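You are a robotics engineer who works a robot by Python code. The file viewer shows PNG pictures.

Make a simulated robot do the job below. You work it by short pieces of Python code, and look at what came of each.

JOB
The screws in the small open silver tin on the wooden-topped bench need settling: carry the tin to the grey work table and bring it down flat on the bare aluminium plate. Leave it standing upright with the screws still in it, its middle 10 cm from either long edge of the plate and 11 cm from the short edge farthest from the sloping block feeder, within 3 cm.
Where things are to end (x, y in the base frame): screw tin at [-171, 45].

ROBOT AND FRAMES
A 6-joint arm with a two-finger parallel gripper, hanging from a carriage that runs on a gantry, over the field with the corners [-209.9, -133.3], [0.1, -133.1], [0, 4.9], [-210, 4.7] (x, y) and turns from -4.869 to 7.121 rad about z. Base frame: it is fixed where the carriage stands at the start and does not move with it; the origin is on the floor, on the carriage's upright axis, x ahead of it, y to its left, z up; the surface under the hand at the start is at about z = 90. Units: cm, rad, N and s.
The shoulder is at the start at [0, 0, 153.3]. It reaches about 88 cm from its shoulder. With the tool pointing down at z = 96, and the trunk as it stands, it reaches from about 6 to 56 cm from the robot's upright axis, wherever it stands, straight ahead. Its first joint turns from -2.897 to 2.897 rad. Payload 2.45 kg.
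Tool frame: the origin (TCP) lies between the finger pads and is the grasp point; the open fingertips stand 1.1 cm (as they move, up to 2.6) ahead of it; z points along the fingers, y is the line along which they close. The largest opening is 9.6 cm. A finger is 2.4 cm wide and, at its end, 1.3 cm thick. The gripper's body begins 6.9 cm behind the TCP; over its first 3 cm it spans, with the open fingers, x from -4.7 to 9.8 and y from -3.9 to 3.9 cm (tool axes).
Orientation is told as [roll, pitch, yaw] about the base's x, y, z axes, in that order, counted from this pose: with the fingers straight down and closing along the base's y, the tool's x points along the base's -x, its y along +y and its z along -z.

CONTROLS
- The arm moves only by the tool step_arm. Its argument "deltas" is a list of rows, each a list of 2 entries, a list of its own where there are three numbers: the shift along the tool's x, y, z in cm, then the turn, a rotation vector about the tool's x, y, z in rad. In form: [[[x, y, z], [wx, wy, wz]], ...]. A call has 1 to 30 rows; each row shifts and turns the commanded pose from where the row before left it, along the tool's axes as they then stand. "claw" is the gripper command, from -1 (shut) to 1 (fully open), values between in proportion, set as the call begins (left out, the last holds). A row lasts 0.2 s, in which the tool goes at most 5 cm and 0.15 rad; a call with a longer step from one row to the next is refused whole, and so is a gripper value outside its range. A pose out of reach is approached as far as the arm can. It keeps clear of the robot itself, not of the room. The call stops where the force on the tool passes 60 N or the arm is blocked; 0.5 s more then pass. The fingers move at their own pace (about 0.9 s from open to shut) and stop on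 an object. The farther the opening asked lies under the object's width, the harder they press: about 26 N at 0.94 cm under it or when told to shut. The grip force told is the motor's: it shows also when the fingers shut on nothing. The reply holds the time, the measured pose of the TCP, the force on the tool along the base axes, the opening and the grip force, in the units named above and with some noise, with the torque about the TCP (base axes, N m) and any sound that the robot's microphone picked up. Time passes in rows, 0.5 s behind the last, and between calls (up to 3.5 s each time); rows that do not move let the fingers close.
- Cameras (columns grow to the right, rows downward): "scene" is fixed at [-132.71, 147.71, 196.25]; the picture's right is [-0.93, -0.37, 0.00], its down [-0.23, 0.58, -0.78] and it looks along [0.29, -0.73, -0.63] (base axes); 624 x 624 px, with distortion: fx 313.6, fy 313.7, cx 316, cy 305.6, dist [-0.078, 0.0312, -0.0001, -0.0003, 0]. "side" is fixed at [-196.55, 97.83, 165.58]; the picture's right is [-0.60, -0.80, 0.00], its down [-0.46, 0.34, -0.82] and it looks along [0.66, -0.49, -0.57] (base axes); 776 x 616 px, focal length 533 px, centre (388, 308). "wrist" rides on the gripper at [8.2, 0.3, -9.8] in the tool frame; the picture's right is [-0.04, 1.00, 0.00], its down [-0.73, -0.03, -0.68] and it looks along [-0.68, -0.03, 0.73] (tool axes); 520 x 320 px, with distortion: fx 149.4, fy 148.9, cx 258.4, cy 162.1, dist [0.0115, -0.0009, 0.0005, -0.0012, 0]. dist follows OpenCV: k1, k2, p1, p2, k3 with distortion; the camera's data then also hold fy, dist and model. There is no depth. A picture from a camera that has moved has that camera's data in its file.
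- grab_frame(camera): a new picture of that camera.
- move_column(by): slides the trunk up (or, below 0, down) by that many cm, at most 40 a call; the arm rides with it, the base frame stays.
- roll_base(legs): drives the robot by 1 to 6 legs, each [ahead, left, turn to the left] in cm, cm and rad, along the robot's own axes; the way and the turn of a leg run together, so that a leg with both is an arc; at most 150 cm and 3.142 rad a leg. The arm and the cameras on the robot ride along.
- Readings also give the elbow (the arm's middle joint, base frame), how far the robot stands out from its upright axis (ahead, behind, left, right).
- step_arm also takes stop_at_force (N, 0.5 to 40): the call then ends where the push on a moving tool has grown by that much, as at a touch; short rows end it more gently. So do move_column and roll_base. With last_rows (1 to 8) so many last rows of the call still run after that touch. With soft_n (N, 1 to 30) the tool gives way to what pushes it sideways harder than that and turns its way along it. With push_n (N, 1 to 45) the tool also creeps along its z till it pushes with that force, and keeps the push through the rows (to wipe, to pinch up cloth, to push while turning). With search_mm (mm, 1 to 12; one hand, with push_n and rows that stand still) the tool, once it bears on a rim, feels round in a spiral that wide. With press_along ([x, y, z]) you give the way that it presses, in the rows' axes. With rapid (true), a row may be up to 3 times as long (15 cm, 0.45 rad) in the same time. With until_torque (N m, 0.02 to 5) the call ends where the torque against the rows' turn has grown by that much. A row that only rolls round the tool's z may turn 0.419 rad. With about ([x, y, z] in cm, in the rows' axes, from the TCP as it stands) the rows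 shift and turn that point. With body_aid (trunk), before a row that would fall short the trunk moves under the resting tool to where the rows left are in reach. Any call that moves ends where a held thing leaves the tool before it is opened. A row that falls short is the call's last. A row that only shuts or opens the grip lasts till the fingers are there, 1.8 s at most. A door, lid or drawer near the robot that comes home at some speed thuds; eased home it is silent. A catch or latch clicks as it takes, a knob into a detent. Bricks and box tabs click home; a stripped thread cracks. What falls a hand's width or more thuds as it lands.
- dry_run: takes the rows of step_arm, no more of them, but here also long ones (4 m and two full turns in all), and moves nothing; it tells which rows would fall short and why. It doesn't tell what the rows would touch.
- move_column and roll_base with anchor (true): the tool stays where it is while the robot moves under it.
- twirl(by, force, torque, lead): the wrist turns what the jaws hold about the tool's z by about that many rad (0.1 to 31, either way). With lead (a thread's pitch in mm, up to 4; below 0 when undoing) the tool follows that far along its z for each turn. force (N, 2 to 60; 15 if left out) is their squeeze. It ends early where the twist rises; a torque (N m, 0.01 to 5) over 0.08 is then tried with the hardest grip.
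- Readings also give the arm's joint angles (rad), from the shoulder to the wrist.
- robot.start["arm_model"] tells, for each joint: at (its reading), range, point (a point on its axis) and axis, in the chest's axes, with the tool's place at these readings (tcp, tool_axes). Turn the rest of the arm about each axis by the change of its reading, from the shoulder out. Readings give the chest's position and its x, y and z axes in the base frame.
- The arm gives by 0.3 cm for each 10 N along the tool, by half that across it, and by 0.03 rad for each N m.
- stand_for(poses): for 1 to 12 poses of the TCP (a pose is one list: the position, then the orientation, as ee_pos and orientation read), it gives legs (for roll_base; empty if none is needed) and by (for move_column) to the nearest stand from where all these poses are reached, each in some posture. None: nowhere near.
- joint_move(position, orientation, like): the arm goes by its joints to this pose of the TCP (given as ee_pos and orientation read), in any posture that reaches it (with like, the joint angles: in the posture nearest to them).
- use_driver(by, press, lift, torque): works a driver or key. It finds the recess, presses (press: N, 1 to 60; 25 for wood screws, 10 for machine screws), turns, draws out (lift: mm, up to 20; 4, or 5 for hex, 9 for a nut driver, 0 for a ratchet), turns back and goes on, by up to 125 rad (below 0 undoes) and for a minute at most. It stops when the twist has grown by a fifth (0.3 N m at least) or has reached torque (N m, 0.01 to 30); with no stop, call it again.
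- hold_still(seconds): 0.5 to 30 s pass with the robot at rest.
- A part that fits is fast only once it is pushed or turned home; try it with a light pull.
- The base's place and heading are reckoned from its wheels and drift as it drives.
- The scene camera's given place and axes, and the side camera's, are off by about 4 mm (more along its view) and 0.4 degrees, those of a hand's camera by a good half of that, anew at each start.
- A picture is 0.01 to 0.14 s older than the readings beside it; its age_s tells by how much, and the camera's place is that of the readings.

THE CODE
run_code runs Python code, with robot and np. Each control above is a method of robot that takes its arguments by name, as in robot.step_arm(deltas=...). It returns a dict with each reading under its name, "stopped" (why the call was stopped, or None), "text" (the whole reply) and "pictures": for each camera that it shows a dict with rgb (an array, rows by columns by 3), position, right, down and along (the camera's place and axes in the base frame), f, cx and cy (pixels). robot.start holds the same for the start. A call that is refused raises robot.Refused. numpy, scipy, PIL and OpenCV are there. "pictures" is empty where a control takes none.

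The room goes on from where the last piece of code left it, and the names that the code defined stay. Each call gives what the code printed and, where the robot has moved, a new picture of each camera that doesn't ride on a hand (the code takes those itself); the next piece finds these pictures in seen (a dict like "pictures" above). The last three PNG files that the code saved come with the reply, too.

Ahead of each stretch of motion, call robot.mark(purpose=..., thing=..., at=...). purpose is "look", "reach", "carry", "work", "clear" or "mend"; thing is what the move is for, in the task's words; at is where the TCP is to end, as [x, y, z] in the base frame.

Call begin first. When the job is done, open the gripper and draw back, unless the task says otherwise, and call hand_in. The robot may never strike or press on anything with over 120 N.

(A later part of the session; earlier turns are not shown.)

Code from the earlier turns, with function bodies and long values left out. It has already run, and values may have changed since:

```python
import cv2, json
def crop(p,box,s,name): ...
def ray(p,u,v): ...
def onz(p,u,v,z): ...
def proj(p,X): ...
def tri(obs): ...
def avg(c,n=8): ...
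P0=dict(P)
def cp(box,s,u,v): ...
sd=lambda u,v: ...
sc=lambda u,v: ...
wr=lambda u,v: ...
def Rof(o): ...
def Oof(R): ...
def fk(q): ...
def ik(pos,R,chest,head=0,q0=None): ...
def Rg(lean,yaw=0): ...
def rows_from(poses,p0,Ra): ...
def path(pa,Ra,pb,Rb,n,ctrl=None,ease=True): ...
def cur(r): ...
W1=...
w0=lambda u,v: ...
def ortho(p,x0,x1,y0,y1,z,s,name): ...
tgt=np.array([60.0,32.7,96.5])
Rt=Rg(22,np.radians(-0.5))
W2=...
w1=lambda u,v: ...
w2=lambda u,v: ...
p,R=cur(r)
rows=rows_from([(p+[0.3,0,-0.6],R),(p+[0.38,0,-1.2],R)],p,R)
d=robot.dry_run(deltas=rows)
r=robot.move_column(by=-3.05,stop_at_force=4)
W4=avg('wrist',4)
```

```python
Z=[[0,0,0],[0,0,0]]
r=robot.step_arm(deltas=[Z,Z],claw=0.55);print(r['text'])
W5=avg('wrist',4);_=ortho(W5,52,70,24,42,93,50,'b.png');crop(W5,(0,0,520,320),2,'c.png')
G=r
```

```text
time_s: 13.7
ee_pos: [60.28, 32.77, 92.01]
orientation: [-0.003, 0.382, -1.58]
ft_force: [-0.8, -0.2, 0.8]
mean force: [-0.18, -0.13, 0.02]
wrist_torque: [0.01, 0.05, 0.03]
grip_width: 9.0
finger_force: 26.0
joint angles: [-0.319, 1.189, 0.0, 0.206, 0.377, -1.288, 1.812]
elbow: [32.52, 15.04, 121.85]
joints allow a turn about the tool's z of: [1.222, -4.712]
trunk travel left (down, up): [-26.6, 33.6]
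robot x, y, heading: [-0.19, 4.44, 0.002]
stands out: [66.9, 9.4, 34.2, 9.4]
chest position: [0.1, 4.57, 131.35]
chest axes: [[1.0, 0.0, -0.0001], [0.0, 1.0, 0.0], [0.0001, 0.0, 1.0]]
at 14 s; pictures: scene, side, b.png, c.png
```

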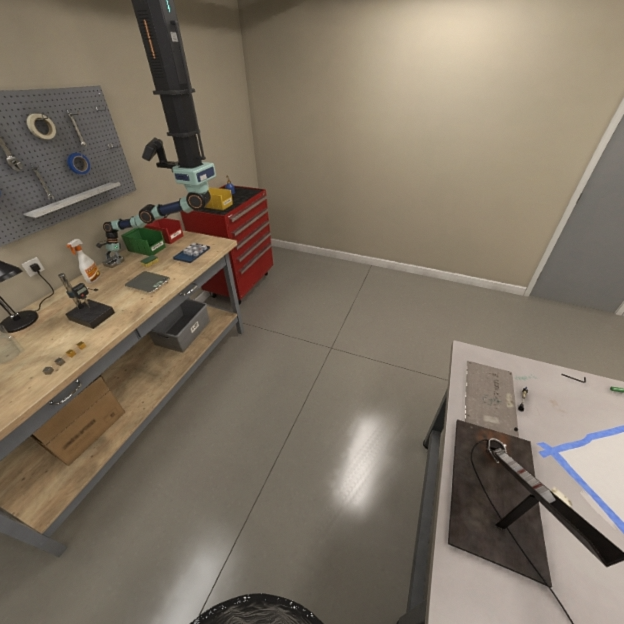

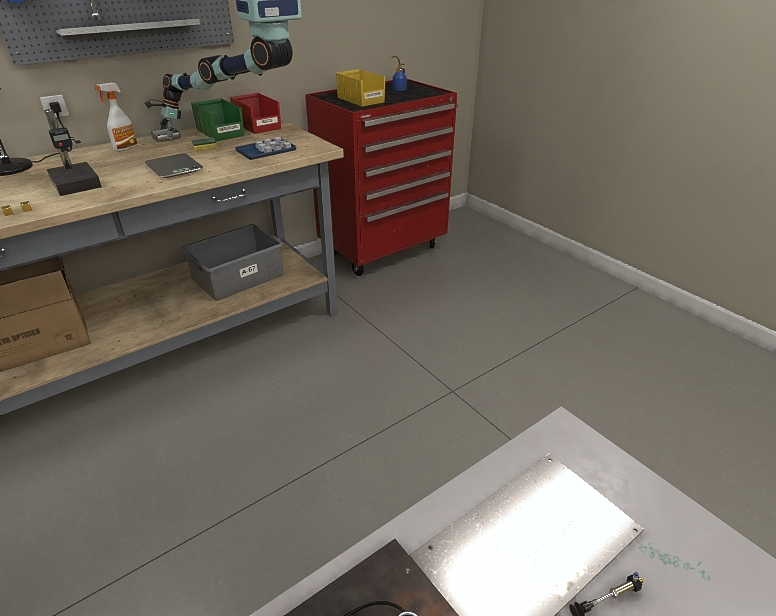

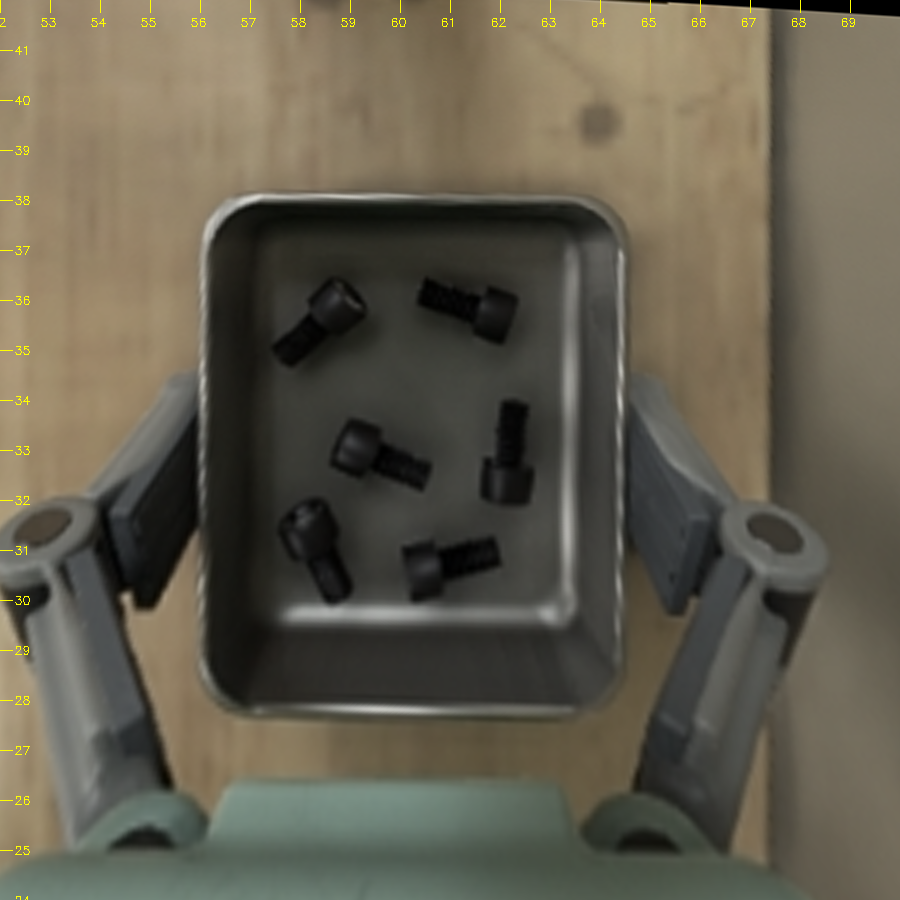

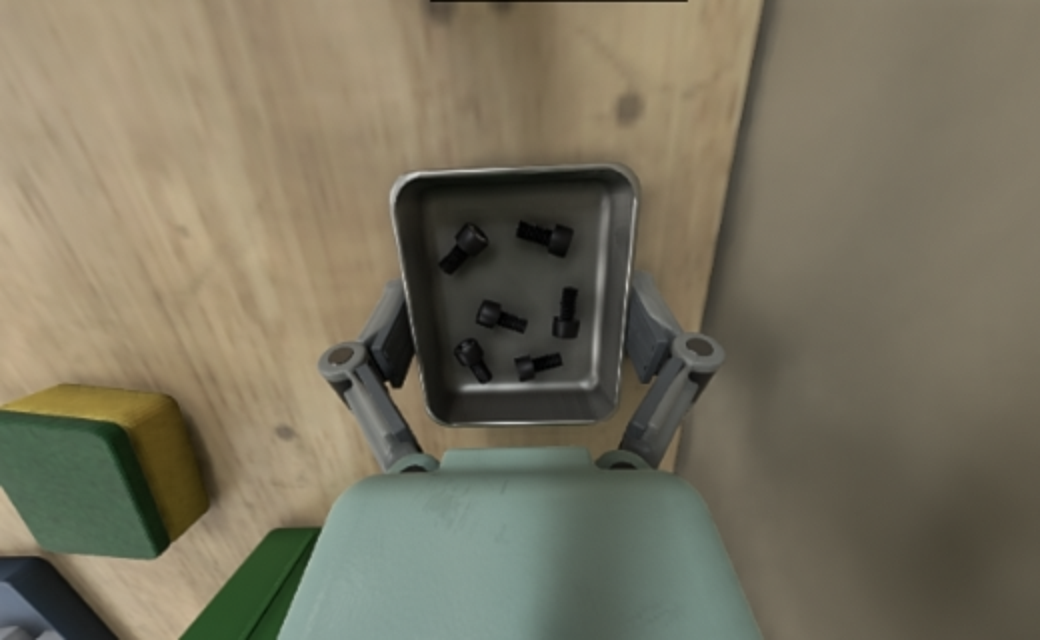

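```python
p,R=cur(r);tgt=np.array([56.0,32.5,102.0])
pp=path(p,R,tgt,R,9,ctrl=[60.0,32.7,98]);q=r['joint angles'];q[3]=0.3
for a,b in pp:
    q,e,pts=ik(a,b,np.array([0,4.57,131.35]),q0=q);print(a.round(1),q.round(2),round(e,2),pts[4].round(1))
rows=rows_from(pp,p,R)
d=robot.dry_run(deltas=rows);print(d['text'])
if 'every row' in d['text']:
    robot.mark(purpose='carry',thing='screw tin',at=tgt.tolist())
    r=robot.step_arm(deltas=rows);print(r['text'])
    W6=avg('wrist',4);crop(W6,(0,0,520,320),2,'c.png')
```

```text
[60.2 32.8 92.9] [-0.32  1.1   0.    0.41  0.37 -1.4   1.86] 0.0 [ 40.6  18.  114.5]
[60.1 32.7 94. ] [-0.32  1.07  0.    0.52  0.36 -1.47  1.89] 0.0 [ 40.4  18.  114.1]
[59.8 32.7 95.4] [-0.32  1.04  0.    0.63  0.36 -1.54  1.91] 0.0 [ 40.3  18.  113.9]
[59.3 32.7 96.8] [-0.32  1.01  0.    0.73  0.36 -1.61  1.94] 0.0 [ 40.   18.  113.8]
[58.8 32.6 98.2] [-0.33  0.99  0.    0.82  0.36 -1.68  1.97] 0.0 [ 39.7  18.  113.8]
[58.  32.6 99.5] [-0.33  0.97  0.    0.91  0.37 -1.74  1.99] 0.0 [ 39.4  18.  113.8]
[ 57.3  32.6 100.5] [-0.33  0.95  0.    0.99  0.37 -1.79  2.02] 0.0 [ 39.   18.  113.7]
[ 56.6  32.5 101.4] [-0.34  0.93  0.    1.05  0.37 -1.83  2.04] 0.0 [ 38.7  18.  113.7]
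[ 56.   32.5 102. ] [-0.34  0.92  0.    1.1   0.38 -1.86  2.05] 0.0 [ 38.4  18.1 113.7]
every row is in reach
time_s: 16.0
ee_pos: [55.89, 32.56, 102.04]
orientation: [-0.001, 0.38, -1.58]
ft_force: [-0.8, 0.4, -1.0]
wrist_torque: [0.0, -0.01, 0.03]
grip_width: 9.0
finger_force: 26.1
joint angles: [-0.339, 0.918, 0.0, 1.108, 0.375, -1.871, 2.058]
elbow: [28.44, 14.73, 112.56]
joints allow a turn about the tool's z of: [0.873, -5.061]
trunk travel left (down, up): [-26.6, 33.6]
robot x, y, heading: [-0.19, 4.44, 0.002]
stands out: [62.5, 9.4, 34.0, 9.4]
chest position: [-0.08, 4.46, 131.17]
chest axes: [[1.0, 0.0, 0.0], [0.0, 1.0, 0.0], [0.0, 0.0, 1.0]]
at 16 s; pictures: scene, side, c.png
```

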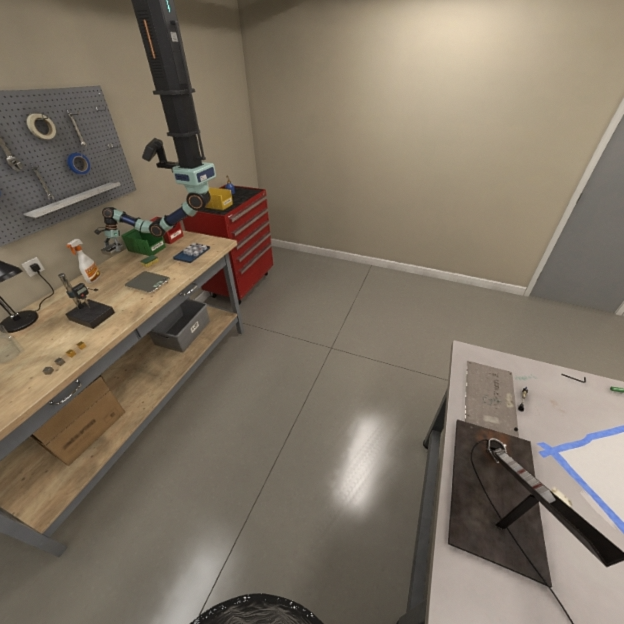

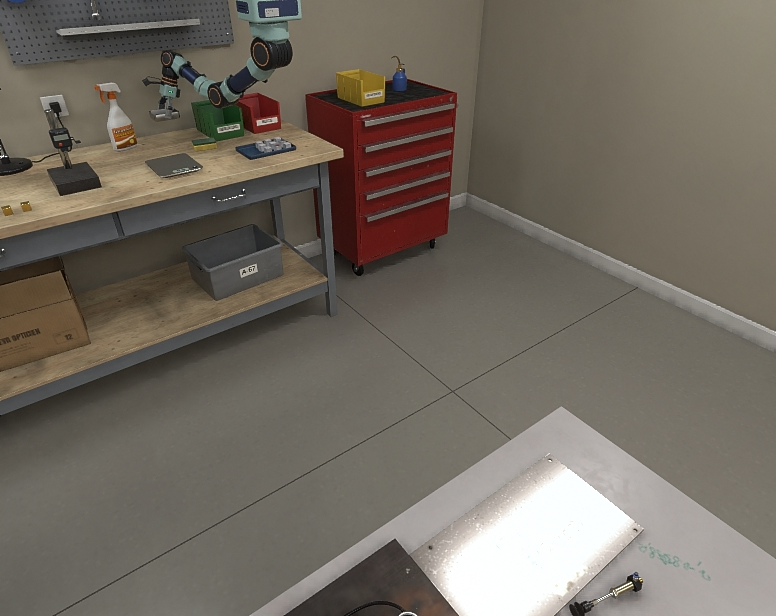

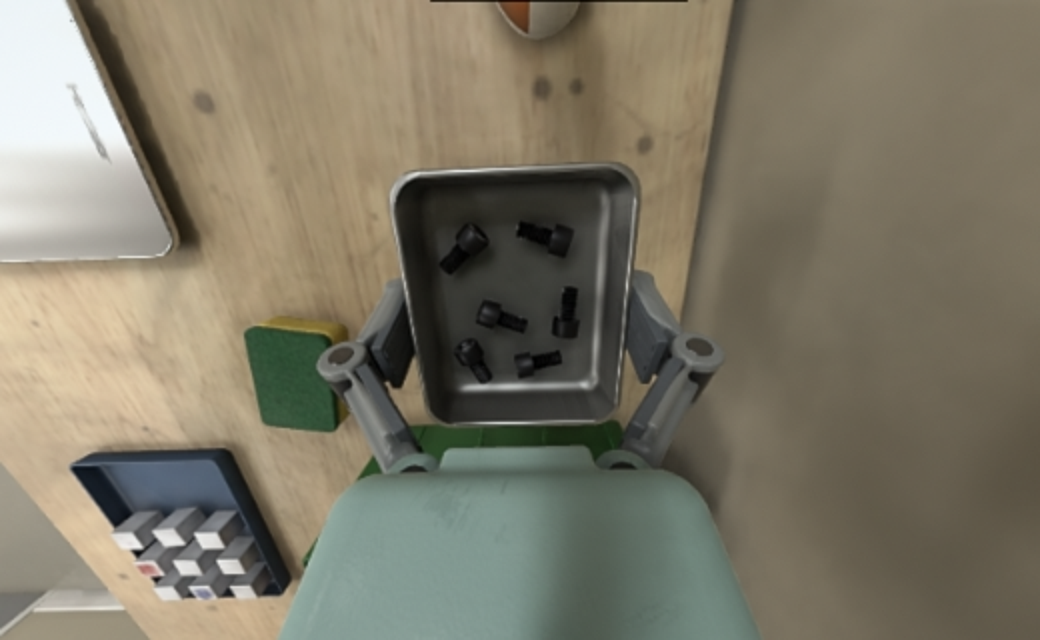

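```python
robot.mark(purpose='carry',thing='screw tin',at=[-171.3,45.7,102])
r=robot.roll_base(legs=[[-128.8,-0.3,0],[-22.6,0,1.571]]);print(r['text'])
W7=avg('wrist',4);crop(W7,(0,0,520,320),2,'c.png');_=ortho(W7,-195,-145,20,80,89,15,'b.png')
```

```text
time_s: 26.3
ee_pos: [-171.97, 44.3, 102.16]
orientation: [-0.003, 0.38, 0.007]
ft_force: [-0.1, 0.7, -1.8]
wrist_torque: [-0.01, 0.04, 0.02]
grip_width: 9.0
finger_force: 25.7
joint angles: [-0.339, 0.918, 0.0, 1.105, 0.375, -1.869, 2.058]
elbow: [-153.73, 16.73, 112.69]
trunk travel left (down, up): [-26.6, 33.6]
robot x, y, heading: [-142.68, -11.31, 1.585]
stands out: [62.5, 9.4, 34.0, 9.4]
chest position: [-143.1, -11.21, 131.3]
chest axes: [[-0.0162, 0.9999, 0.0], [-0.9999, -0.0162, -0.0001], [-0.0001, 0.0, 1.0]]
cut short: leg 2
at 26 s; pictures: scene, side, c.png, b.png
```

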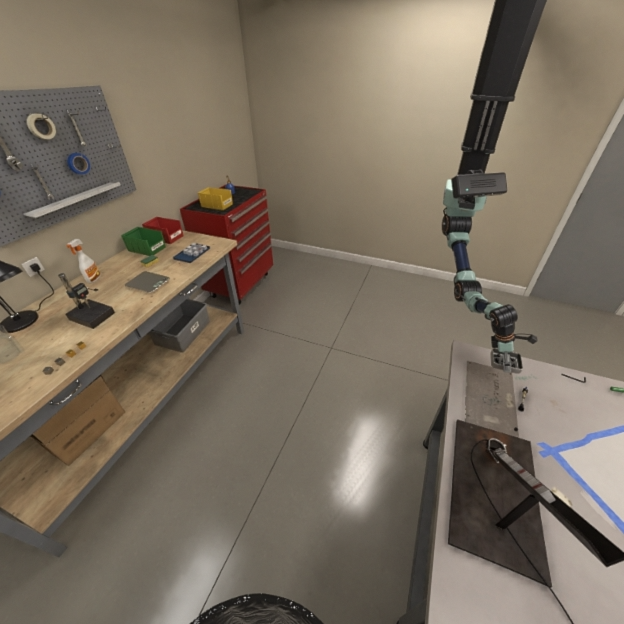

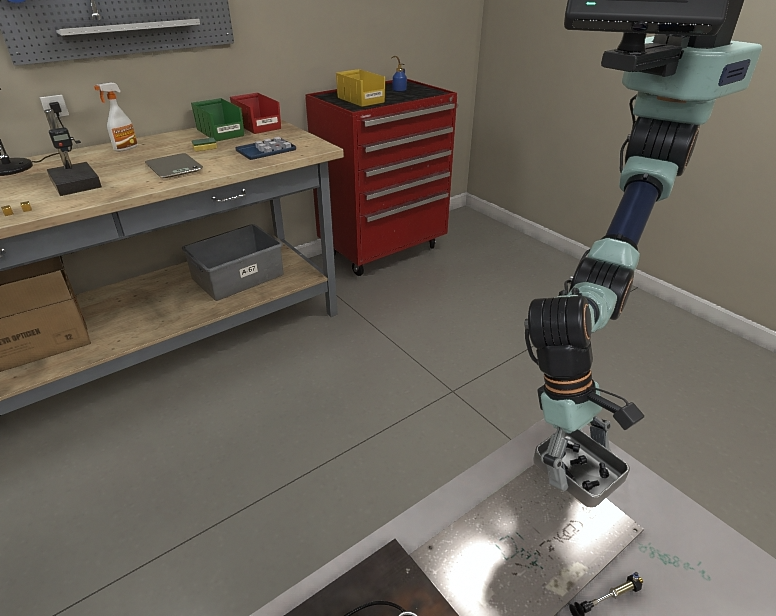

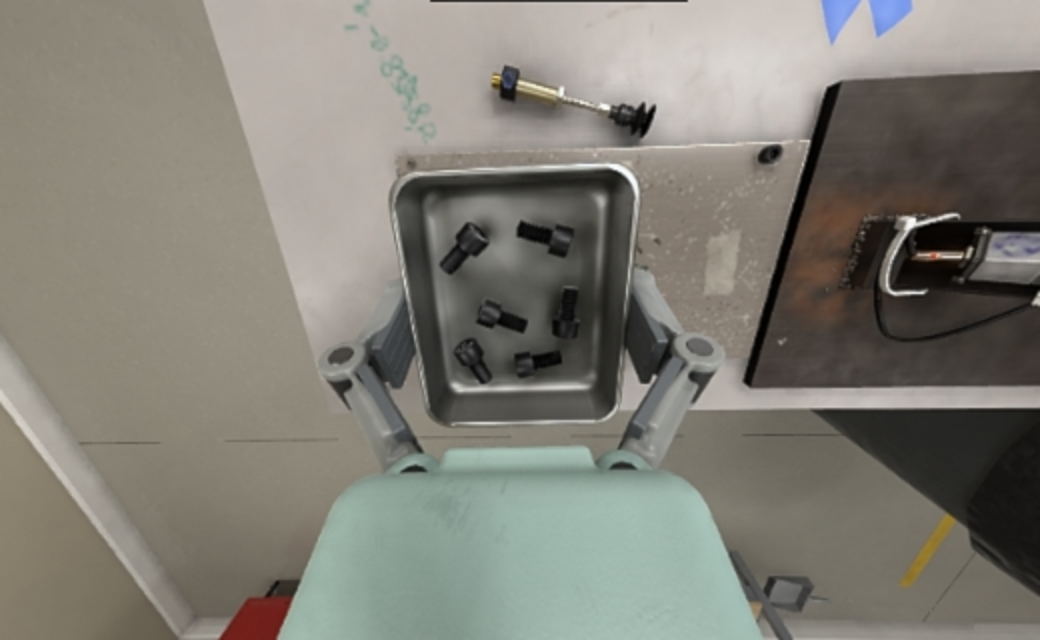

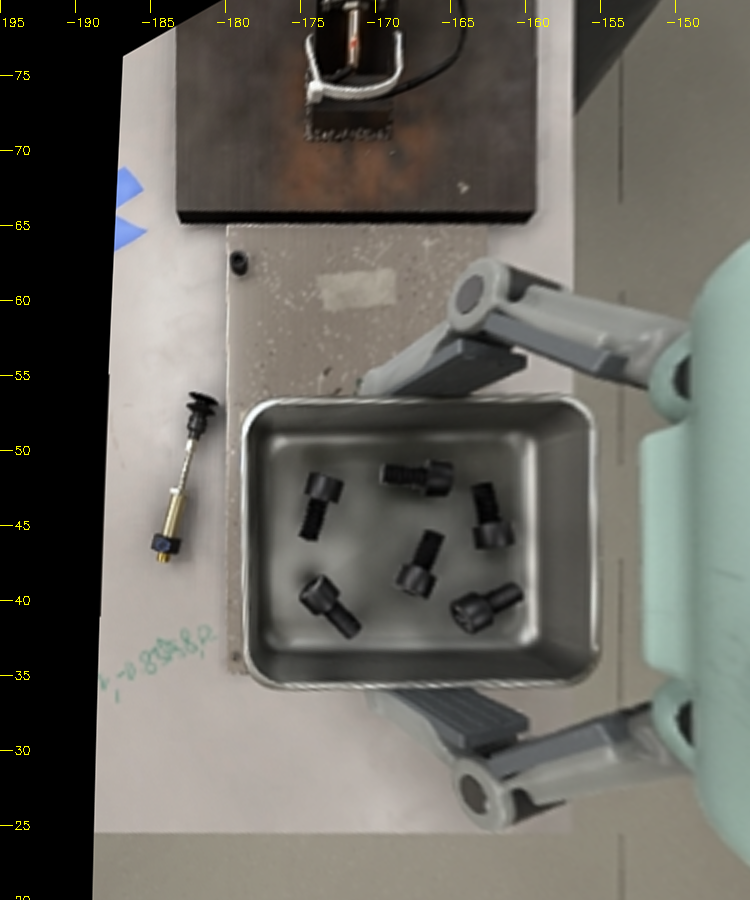

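```python
sd=lambda u,v:(P0['side'],*cp((360,400),3,u,v)); sc=lambda u,v:(P0['scene'],*cp((440,330),7,u,v)); w7=lambda u,v:(W7,*cp((0,0),2,u,v))
print('hole2',tri([sd(826,389),sc(494,304),w7(411,164)]))
print('c2',tri([sd(852,386),sc(505,293),w7(397,155)]))
print('dark corner',tri([sd(106,416),sc(121,628),w7(753,387)]))
print('fleck',tri([sd(143,512),sc(220,680),w7(782,342)]))
print('bolt',tri([sc(531,694),w7(770,154)]))
print('tape',tri([sc(680,797),w7(833,45)]))
for z in (85,86,87,88):
    print(z,'side',[onz(*o,z)[:2].round(1) for o in (sd(567,159),sd(852,386),sd(150,464),sd(582,647))])
    print(z,'scene',[onz(*o,z)[:2].round(1) for o in (sc(191,216),sc(505,293),sc(177,640),sc(551,748))])
    print(z,'wrist',[onz(*o,z)[:2].round(1) for o in (w7(397,155),w7(752,357),w7(810,140))])
S7=avg('side',4);C7=avg('scene',4)
crop(S7,(490,390,670,570),5,'a.png');crop(C7,(470,320,550,400),10,'b.png');crop(W7,(180,50,430,220),4,'c.png')
```

```text
hole2 (array([-180.08,   36.55,   88.89]), [0.54, 0.72, 0.84])
c2 (array([-180.75,   35.56,   89.08]), [0.49, 0.71, 0.88])
dark corner (array([-158.85,   67.74,   87.92]), [0.65, 0.74, 0.59])
fleck (array([-163.97,   69.26,   87.91]), [0.68, 0.89, 0.75])
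bolt (array([-180.21,   63.76,   87.67]), [0.92, 0.92])
tape (array([-187.32,   67.01,   86.75]), [1.2, 1.2])
85 side [array([-160.4,   32.9]), array([-180.2,   32.8]), array([-160.6,   66.9]), array([-180.3,   55.9])]
85 scene [array([-163.4,   31.3]), array([-183.4,   30.9]), array([-163.4,   65.1]), array([-183.2,   64.8])]
85 wrist [array([-180.6,   33.8]), array([-160.5,   68.6]), array([-180.6,   68.2])]
86 side [array([-160.8,   33.7]), array([-180.4,   33.6]), array([-161. ,   67.3]), array([-180.5,   56.5])]
86 scene [array([-163.1,   32.3]), array([-182.9,   31.9]), array([-163.1,   65.8]), array([-182.7,   65.6])]
86 wrist [array([-180.4,   34.2]), array([-161.1,   67.8]), array([-180.4,   67.4])]
87 side [array([-161.3,   34.5]), array([-180.6,   34.4]), array([-161.5,   67.7]), array([-180.7,   57. ])]
87 scene [array([-162.9,   33.3]), array([-182.5,   33. ]), array([-162.8,   66.6]), array([-182.2,   66.3])]
87 wrist [array([-180.3,   34.5]), array([-161.6,   66.9]), array([-180.2,   66.6])]
88 side [array([-161.7,   35.3]), array([-180.8,   35.3]), array([-161.9,   68.1]), array([-180.9,   57.5])]
88 scene [array([-162.6,   34.4]), array([-182.,   34.]), array([-162.6,   67.3]), array([-181.8,   67.1])]
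88 wrist [array([-180.1,   34.9]), array([-162.1,   66.1]), array([-180.1,   65.8])]
at 26 s; pictures: a.png, b.png, c.png
```

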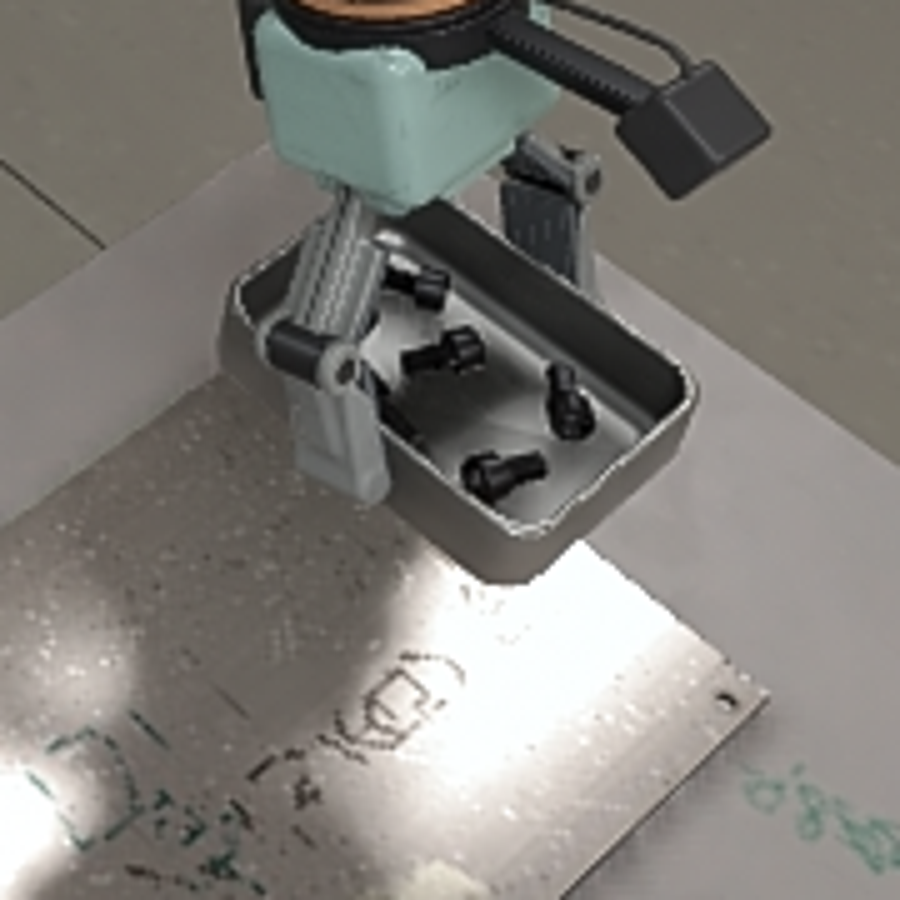

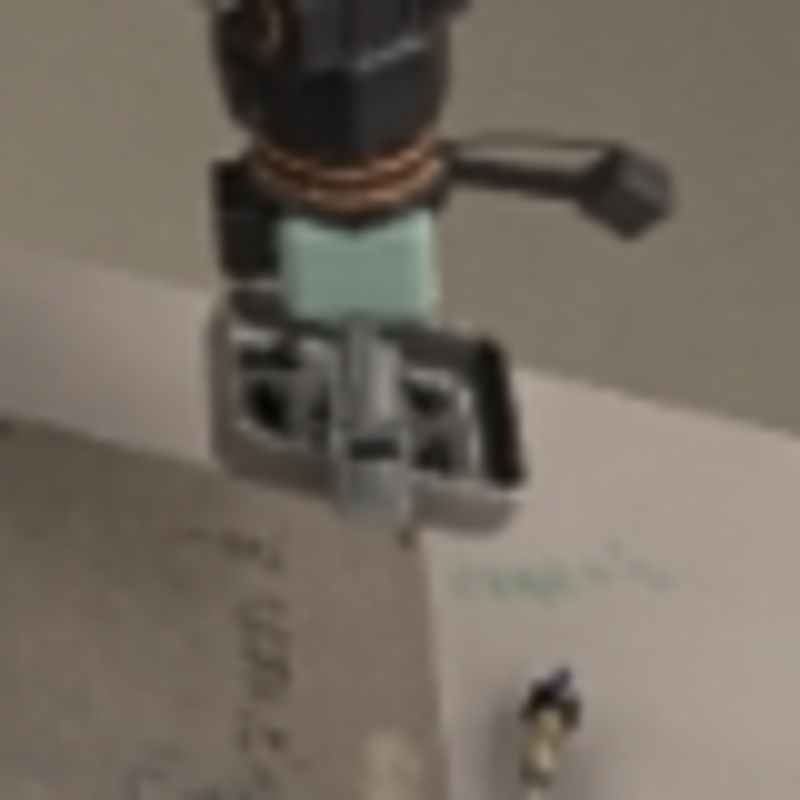

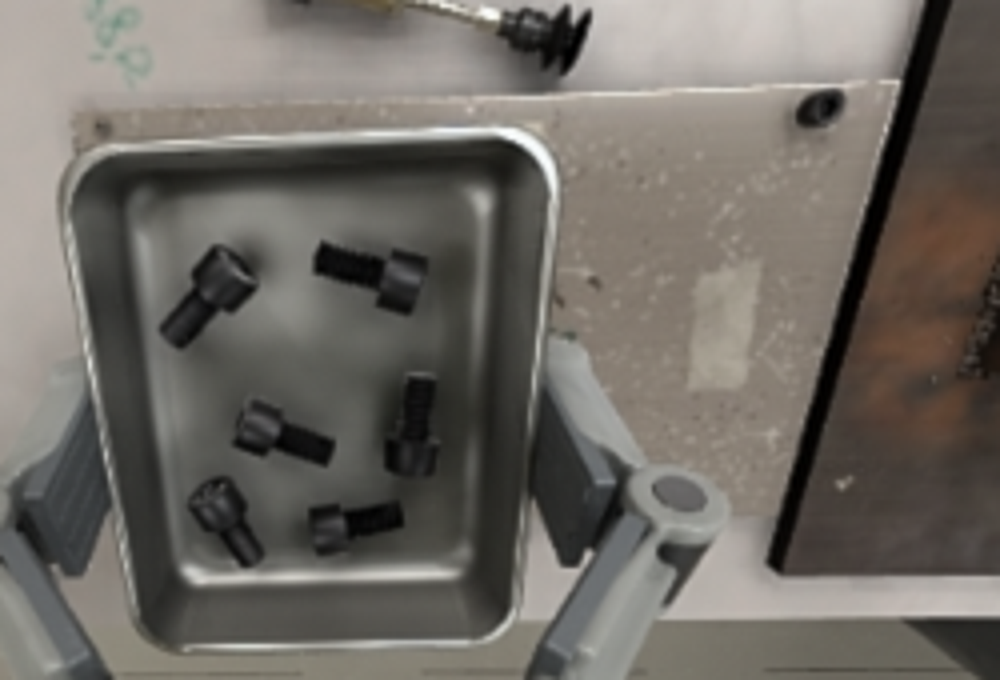

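```python
p,R=cur(r);tgt=np.array([-170.8,45.1,93.5]);Rt=Rof([-0.003,0.381,0.0])
robot.mark(purpose='carry',thing='screw tin',at=[-170.8,45.1,88.4])
rows=rows_from(path(p,R,tgt,Rt,6,ctrl=[-170.9,45.0,98]),p,R)
d=robot.dry_run(deltas=rows+rows_from([(tgt-[0,0,7],Rt)],tgt,Rt));print(d['text'])
if 'every row' in d['text']:
    r=robot.step_arm(deltas=rows);print(r['text'])
def avgp(c,n=12):
    fs=[robot.grab_frame(camera=c)['pictures'][c] for i in range(n)]
    p=dict(fs[-1]);p['rgb']=np.mean([f['rgb'].astype(float) for f in fs],0).round().astype(np.uint8)
    for k in('position','right','down','along'):p[k]=np.mean([f[k] for f in fs],0)
    print(np.std([f['position'] for f in fs],0));return p
W8=avgp('wrist');crop(W8,(0,0,520,320),2,'c.png')
def patch(p,x0,x1,y0,y1,z,s=10):
    X,Y=np.meshgrid(np.arange(x0,x1,1/s),np.arange(y1,y0,-1/s))
    uv=proj(p,np.c_[X.ravel(),Y.ravel(),np.full(X.size,z)]).astype(np.float32).reshape(*X.shape,2)
    g=cv2.remap(p['rgb'],uv[...,0],uv[...,1],cv2.INTER_CUBIC).astype(np.float32).mean(2)
    return cv2.GaussianBlur(g,(0,0),1.5)-cv2.GaussianBlur(g,(0,0),12)
for z in np.arange(84,88.1,.25):
    a=patch(W7,-177,-164,57.5,66,z);b=patch(W8,-177,-164,57.5,66,z)
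    print(z,round(np.corrcoef(a.ravel(),b.ravel())[0,1],3),np.round(cv2.phaseCorrelate(a,b)[0],1))
_=ortho(W8,-195,-145,20,80,86,15,'b.png');_=ortho(W7,-195,-145,20,80,86,15,'a.png')
print(W7['position'],W8['position'])
```

```text
every row is in reach
time_s: 27.8
ee_pos: [-170.79, 44.84, 93.44]
orientation: [-0.008, 0.381, -0.002]
ft_force: [-0.6, -0.5, -1.4]
wrist_torque: [0.0, 0.03, -0.01]
grip_width: 9.0
finger_force: 25.7
joint angles: [-0.316, 0.853, 0.0, 0.944, 0.365, -1.669, 1.962]
elbow: [-152.63, 16.2, 110.84]
joints allow a turn about the tool's z of: [1.047, -4.887]
trunk travel left (down, up): [-26.6, 33.6]
robot x, y, heading: [-142.69, -11.32, 1.585]
stands out: [63.2, 9.4, 32.8, 9.4]
chest position: [-143.11, -11.23, 131.3]
chest axes: [[-0.0163, 0.9999, -0.0001], [-0.9999, -0.0163, -0.0001], [-0.0001, 0.0001, 1.0]]
[0. 0. 0.]
84.0 0.4 [-0.4  4.3]
84.25 0.47 [-0.8  5. ]
84.5 0.522 [ 3.  -0.7]
84.75 0.563 [-96.2  27.3]
85.0 0.59 [0.2 5.3]
85.25 0.6 [ 1.9 -3.2]
85.5 0.59 [-4.2  9.5]
85.75 0.572 [ 3.7 -0.2]
86.0 0.563 [ 1.5 -2. ]
86.25 0.551 [-0.4 -1.3]
86.5 0.533 [-0.2 -0.9]
86.75 0.515 [ 3.8 -1.9]
87.0 0.508 [ 0.8 -1.6]
87.25 0.495 [ 0.3 -3.7]
87.5 0.46 [-0.3  1.7]
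87.75 0.239 [5.9 6.3]
88.0 0.561 [0.2 2.4]
[-175.82   44.53  114.11] [-174.72   45.24  105.61]
at 28 s; pictures: scene, side, c.png, b.png, a.png
```

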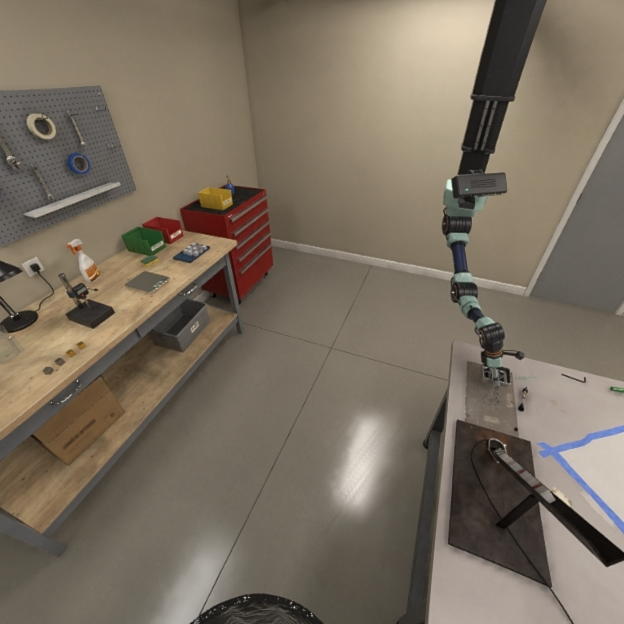

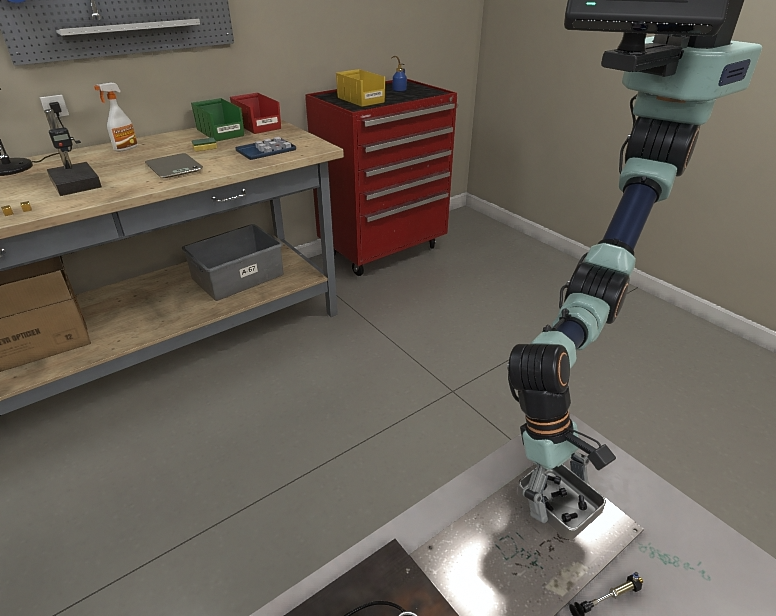

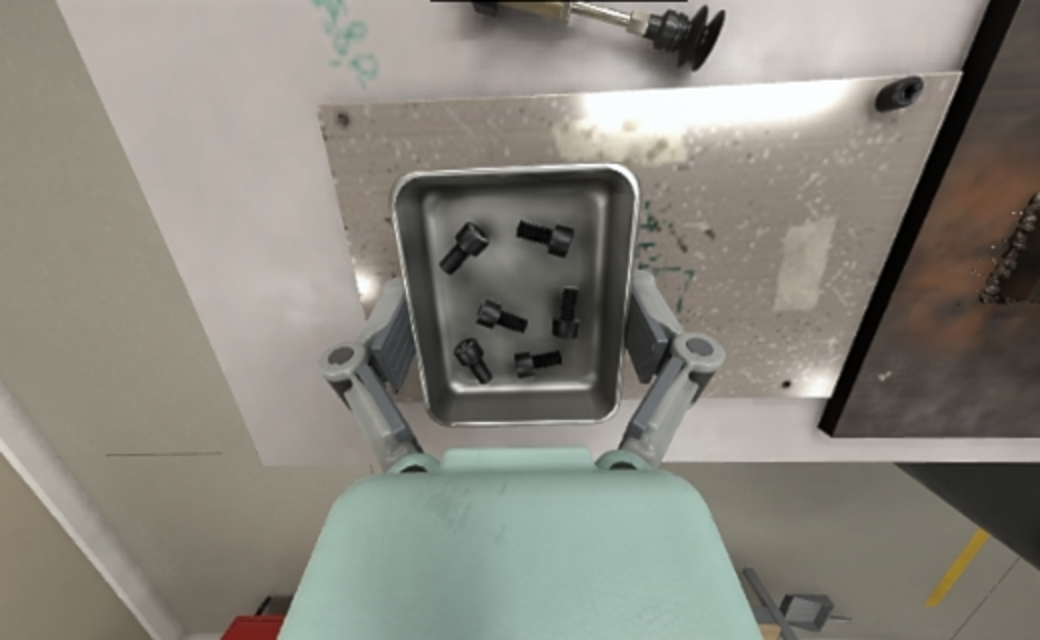

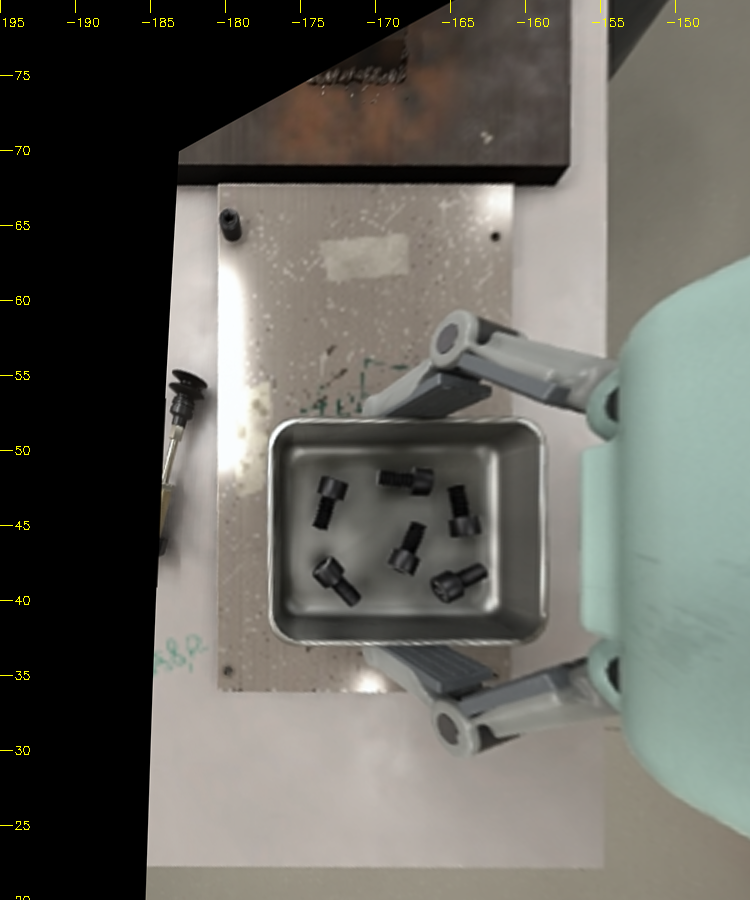

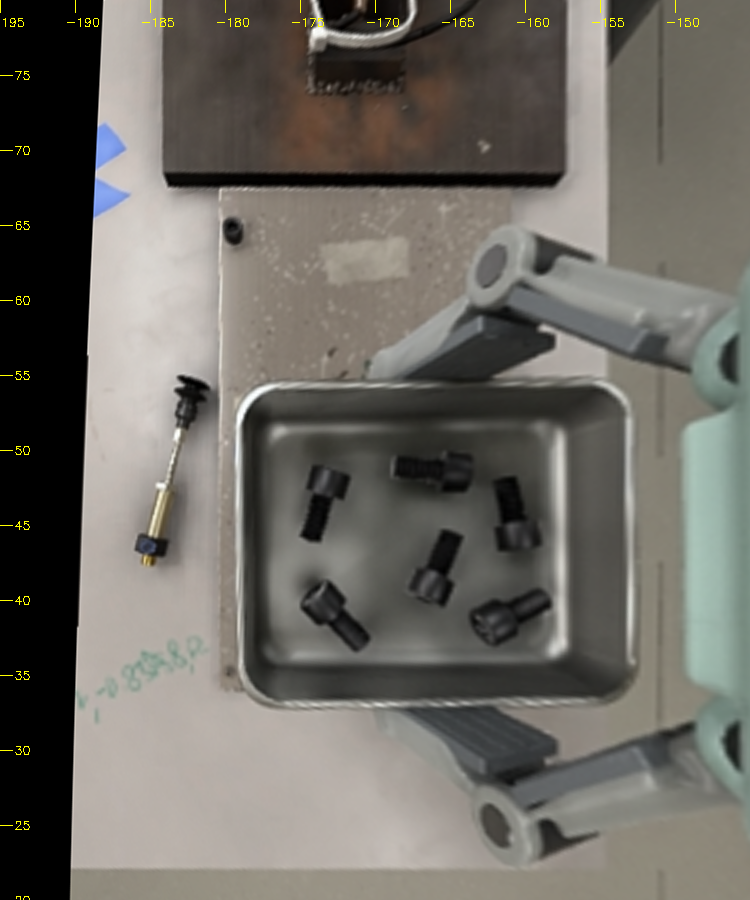

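```python
w=lambda W,u,v:(W,*cp((0,0),2,u,v))
for z in (85.5,86,86.5,87):
    dd=lambda a,b:round(float(np.linalg.norm(onz(*a,z)-onz(*b,z))),2)
    print(z,dd(sd(826,389),sd(211,442)),dd(sc(494,304),sc(197,598)),dd(w(W8,343.5,119.5),w(W8,786.5,384)))
print('bench',tri([w(W1,669.5,134),w(W2,611,132),w(W4,628,108),w(W5,628,108),w(W6,645,144)]),tri([w(W1,442,331),w(W4,286,432),w(W5,285,433)]))
for z in (89,89.5,90):
    print(z,[round(float(np.linalg.norm(onz(*w(W,*a),z)-onz(*w(W,*b),z))),2) for W,a,b in [(W1,(669.5,134),(442,331)),(W4,(628,108),(286,432)),(W5,(628,108),(285,433))]])
print(W4['position'],W5['position'])
```

```text
85.5 34.15 34.69 34.84
86 33.93 34.54 33.97
86.5 33.72 34.38 33.11
87 33.51 34.22 32.24
bench (array([65.19, 40.58, 89.22]), [0.09, 0.12, 0.07, 0.12, 0.07]) (array([45.8 , 24.87, 89.61]), [0.11, 0.08, 0.05])
89 [25.42, 25.89, 25.79]
89.5 [24.95, 25.04, 24.93]
90 [24.48, 24.18, 24.08]
[ 60.78  36.81 104.17] [ 60.63  36.75 104.05]
at 28 s; pictures: none, as the robot has not moved
```

```python
p,R=cur(r);tgt=np.array([-170.75,44.95,88.25]);Rt=Rof([-0.003,0.381,0.0])
robot.mark(purpose='carry',thing='screw tin',at=tgt.tolist())
r=robot.step_arm(deltas=rows_from(path(p,R,tgt,Rt,3,ease=False),p,R));print(r['text'])
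W9=avg('wrist',4);crop(W9,(0,0,520,320),2,'c.png');S9=avg('side',4);crop(S9,(480,420,660,600),5,'a.png')
```

```text
time_s: 28.7
ee_pos: [-170.77, 45.19, 88.49]
orientation: [-0.002, 0.386, -0.001]
ft_force: [0.3, -1.5, 4.8]
wrist_torque: [-0.1, -0.06, 0.04]
grip_width: 9.0
finger_force: 25.7
joint angles: [-0.314, 0.852, 0.0, 0.784, 0.365, -1.511, 1.901]
elbow: [-152.31, 16.28, 110.76]
joints allow a turn about the tool's z of: [1.047, -4.887]
trunk travel left (down, up): [-26.6, 33.6]
robot x, y, heading: [-142.69, -11.32, 1.585]
stands out: [63.4, 9.4, 32.7, 9.4]
chest position: [-143.13, -11.22, 131.32]
chest axes: [[-0.0163, 0.9999, 0.0], [-0.9999, -0.0163, 0.0001], [0.0001, 0.0, 1.0]]
at 29 s; pictures: scene, side, c.png, a.png
```

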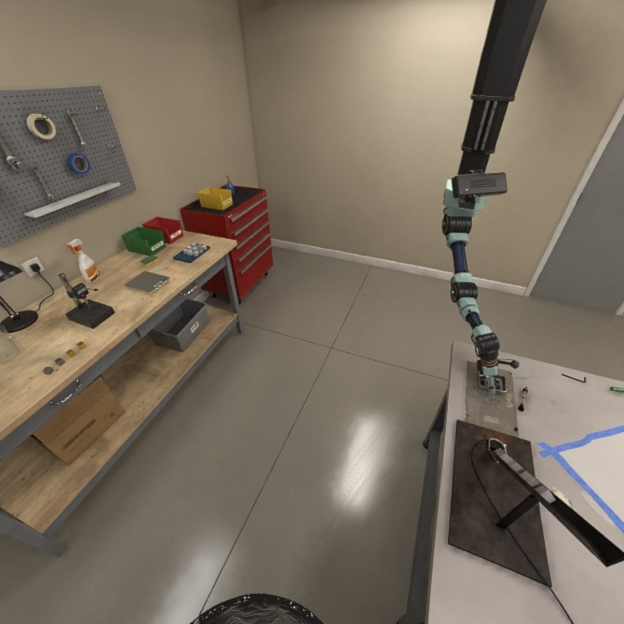

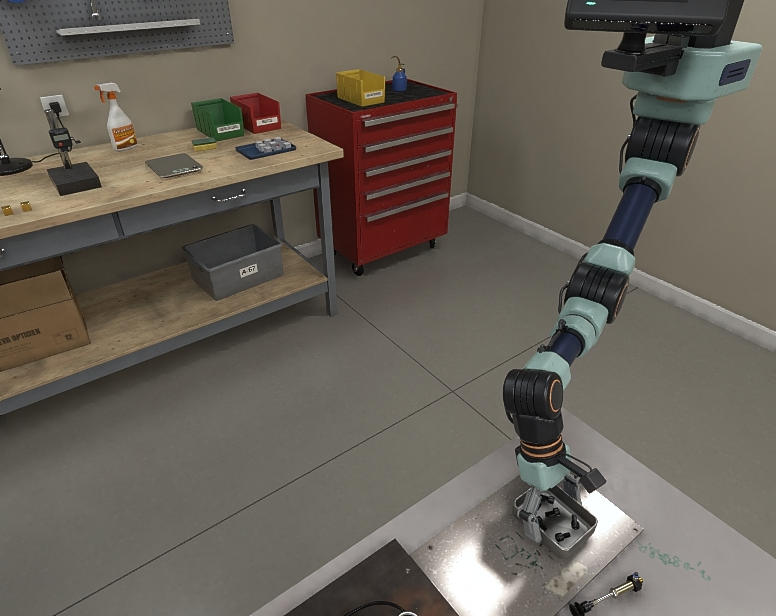

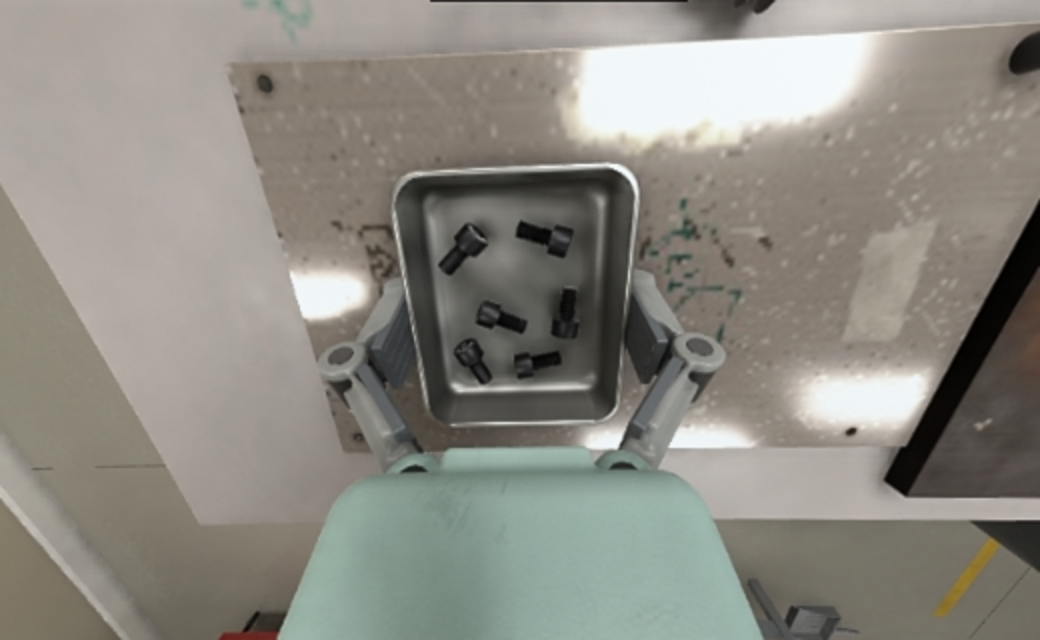

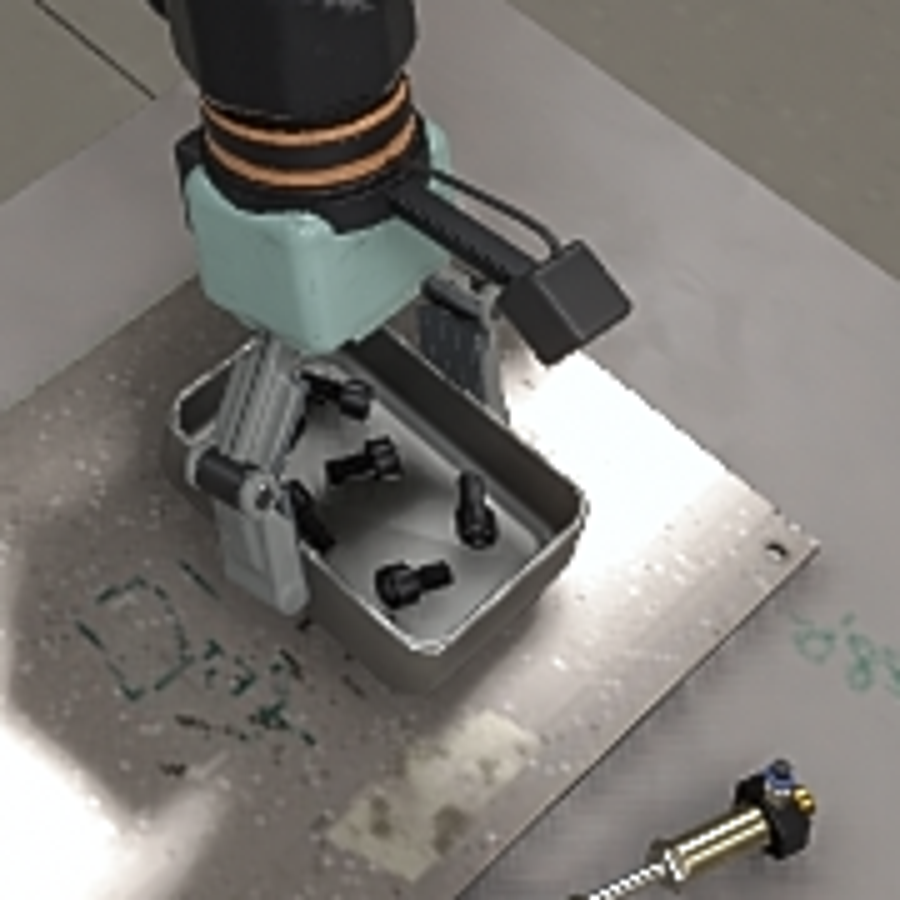

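```python
robot.mark(purpose='clear',thing='screw tin',at=[-170.8,45.1,104.4])
r=robot.step_arm(deltas=[Z],claw=1);print(r['text'])
if r['grip_width']>9.5:
    r=robot.move_column(by=16);print(r['text'])
WA=avg('wrist',4);crop(WA,(0,0,520,320),2,'c.png')
_=ortho(WA,-185,-155,28,58,86,30,'a.png');_=ortho(WA,-185,-155,28,58,89,30,'b.png')
```

```text
time_s: 29.7
ee_pos: [-170.76, 45.2, 88.49]
orientation: [-0.002, 0.386, -0.001]
ft_force: [0.2, -0.8, 0.8]
mean force: [-0.05, 0.6, 0.2]
wrist_torque: [-0.02, -0.02, -0.03]
grip_width: 9.6
finger_force: 0.1
joint angles: [-0.314, 0.852, 0.0, 0.785, 0.365, -1.513, 1.901]
elbow: [-152.31, 16.28, 110.76]
joints allow a turn about the tool's z of: [1.047, -4.887]
trunk travel left (down, up): [-26.7, 33.5]
robot x, y, heading: [-142.69, -11.32, 1.585]
stands out: [63.7, 9.4, 32.7, 9.4]
chest position: [-143.12, -11.22, 131.3]
chest axes: [[-0.0163, 0.9999, 0.0], [-0.9999, -0.0163, 0.0], [0.0, 0.0, 1.0]]
time_s: 32.1
ee_pos: [-170.72, 45.1, 104.53]
orientation: [-0.002, 0.386, -0.001]
ft_force: [-0.2, 0.4, -0.3]
wrist_torque: [0.02, 0.04, -0.03]
grip_width: 9.6
finger_force: 0.0
joint angles: [-0.314, 0.852, 0.0, 0.784, 0.365, -1.511, 1.901]
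elbow: [-152.39, 16.52, 126.7]
trunk travel left (down, up): [-42.7, 17.5]
robot x, y, heading: [-142.69, -11.32, 1.585]
stands out: [63.7, 9.4, 32.7, 9.4]
chest position: [-143.12, -11.12, 147.22]
chest axes: [[-0.0163, 0.9999, 0.0], [-0.9999, -0.0163, 0.0], [0.0, 0.0, 1.0]]
at 32 s; pictures: scene, side, c.png, a.png, b.png
```

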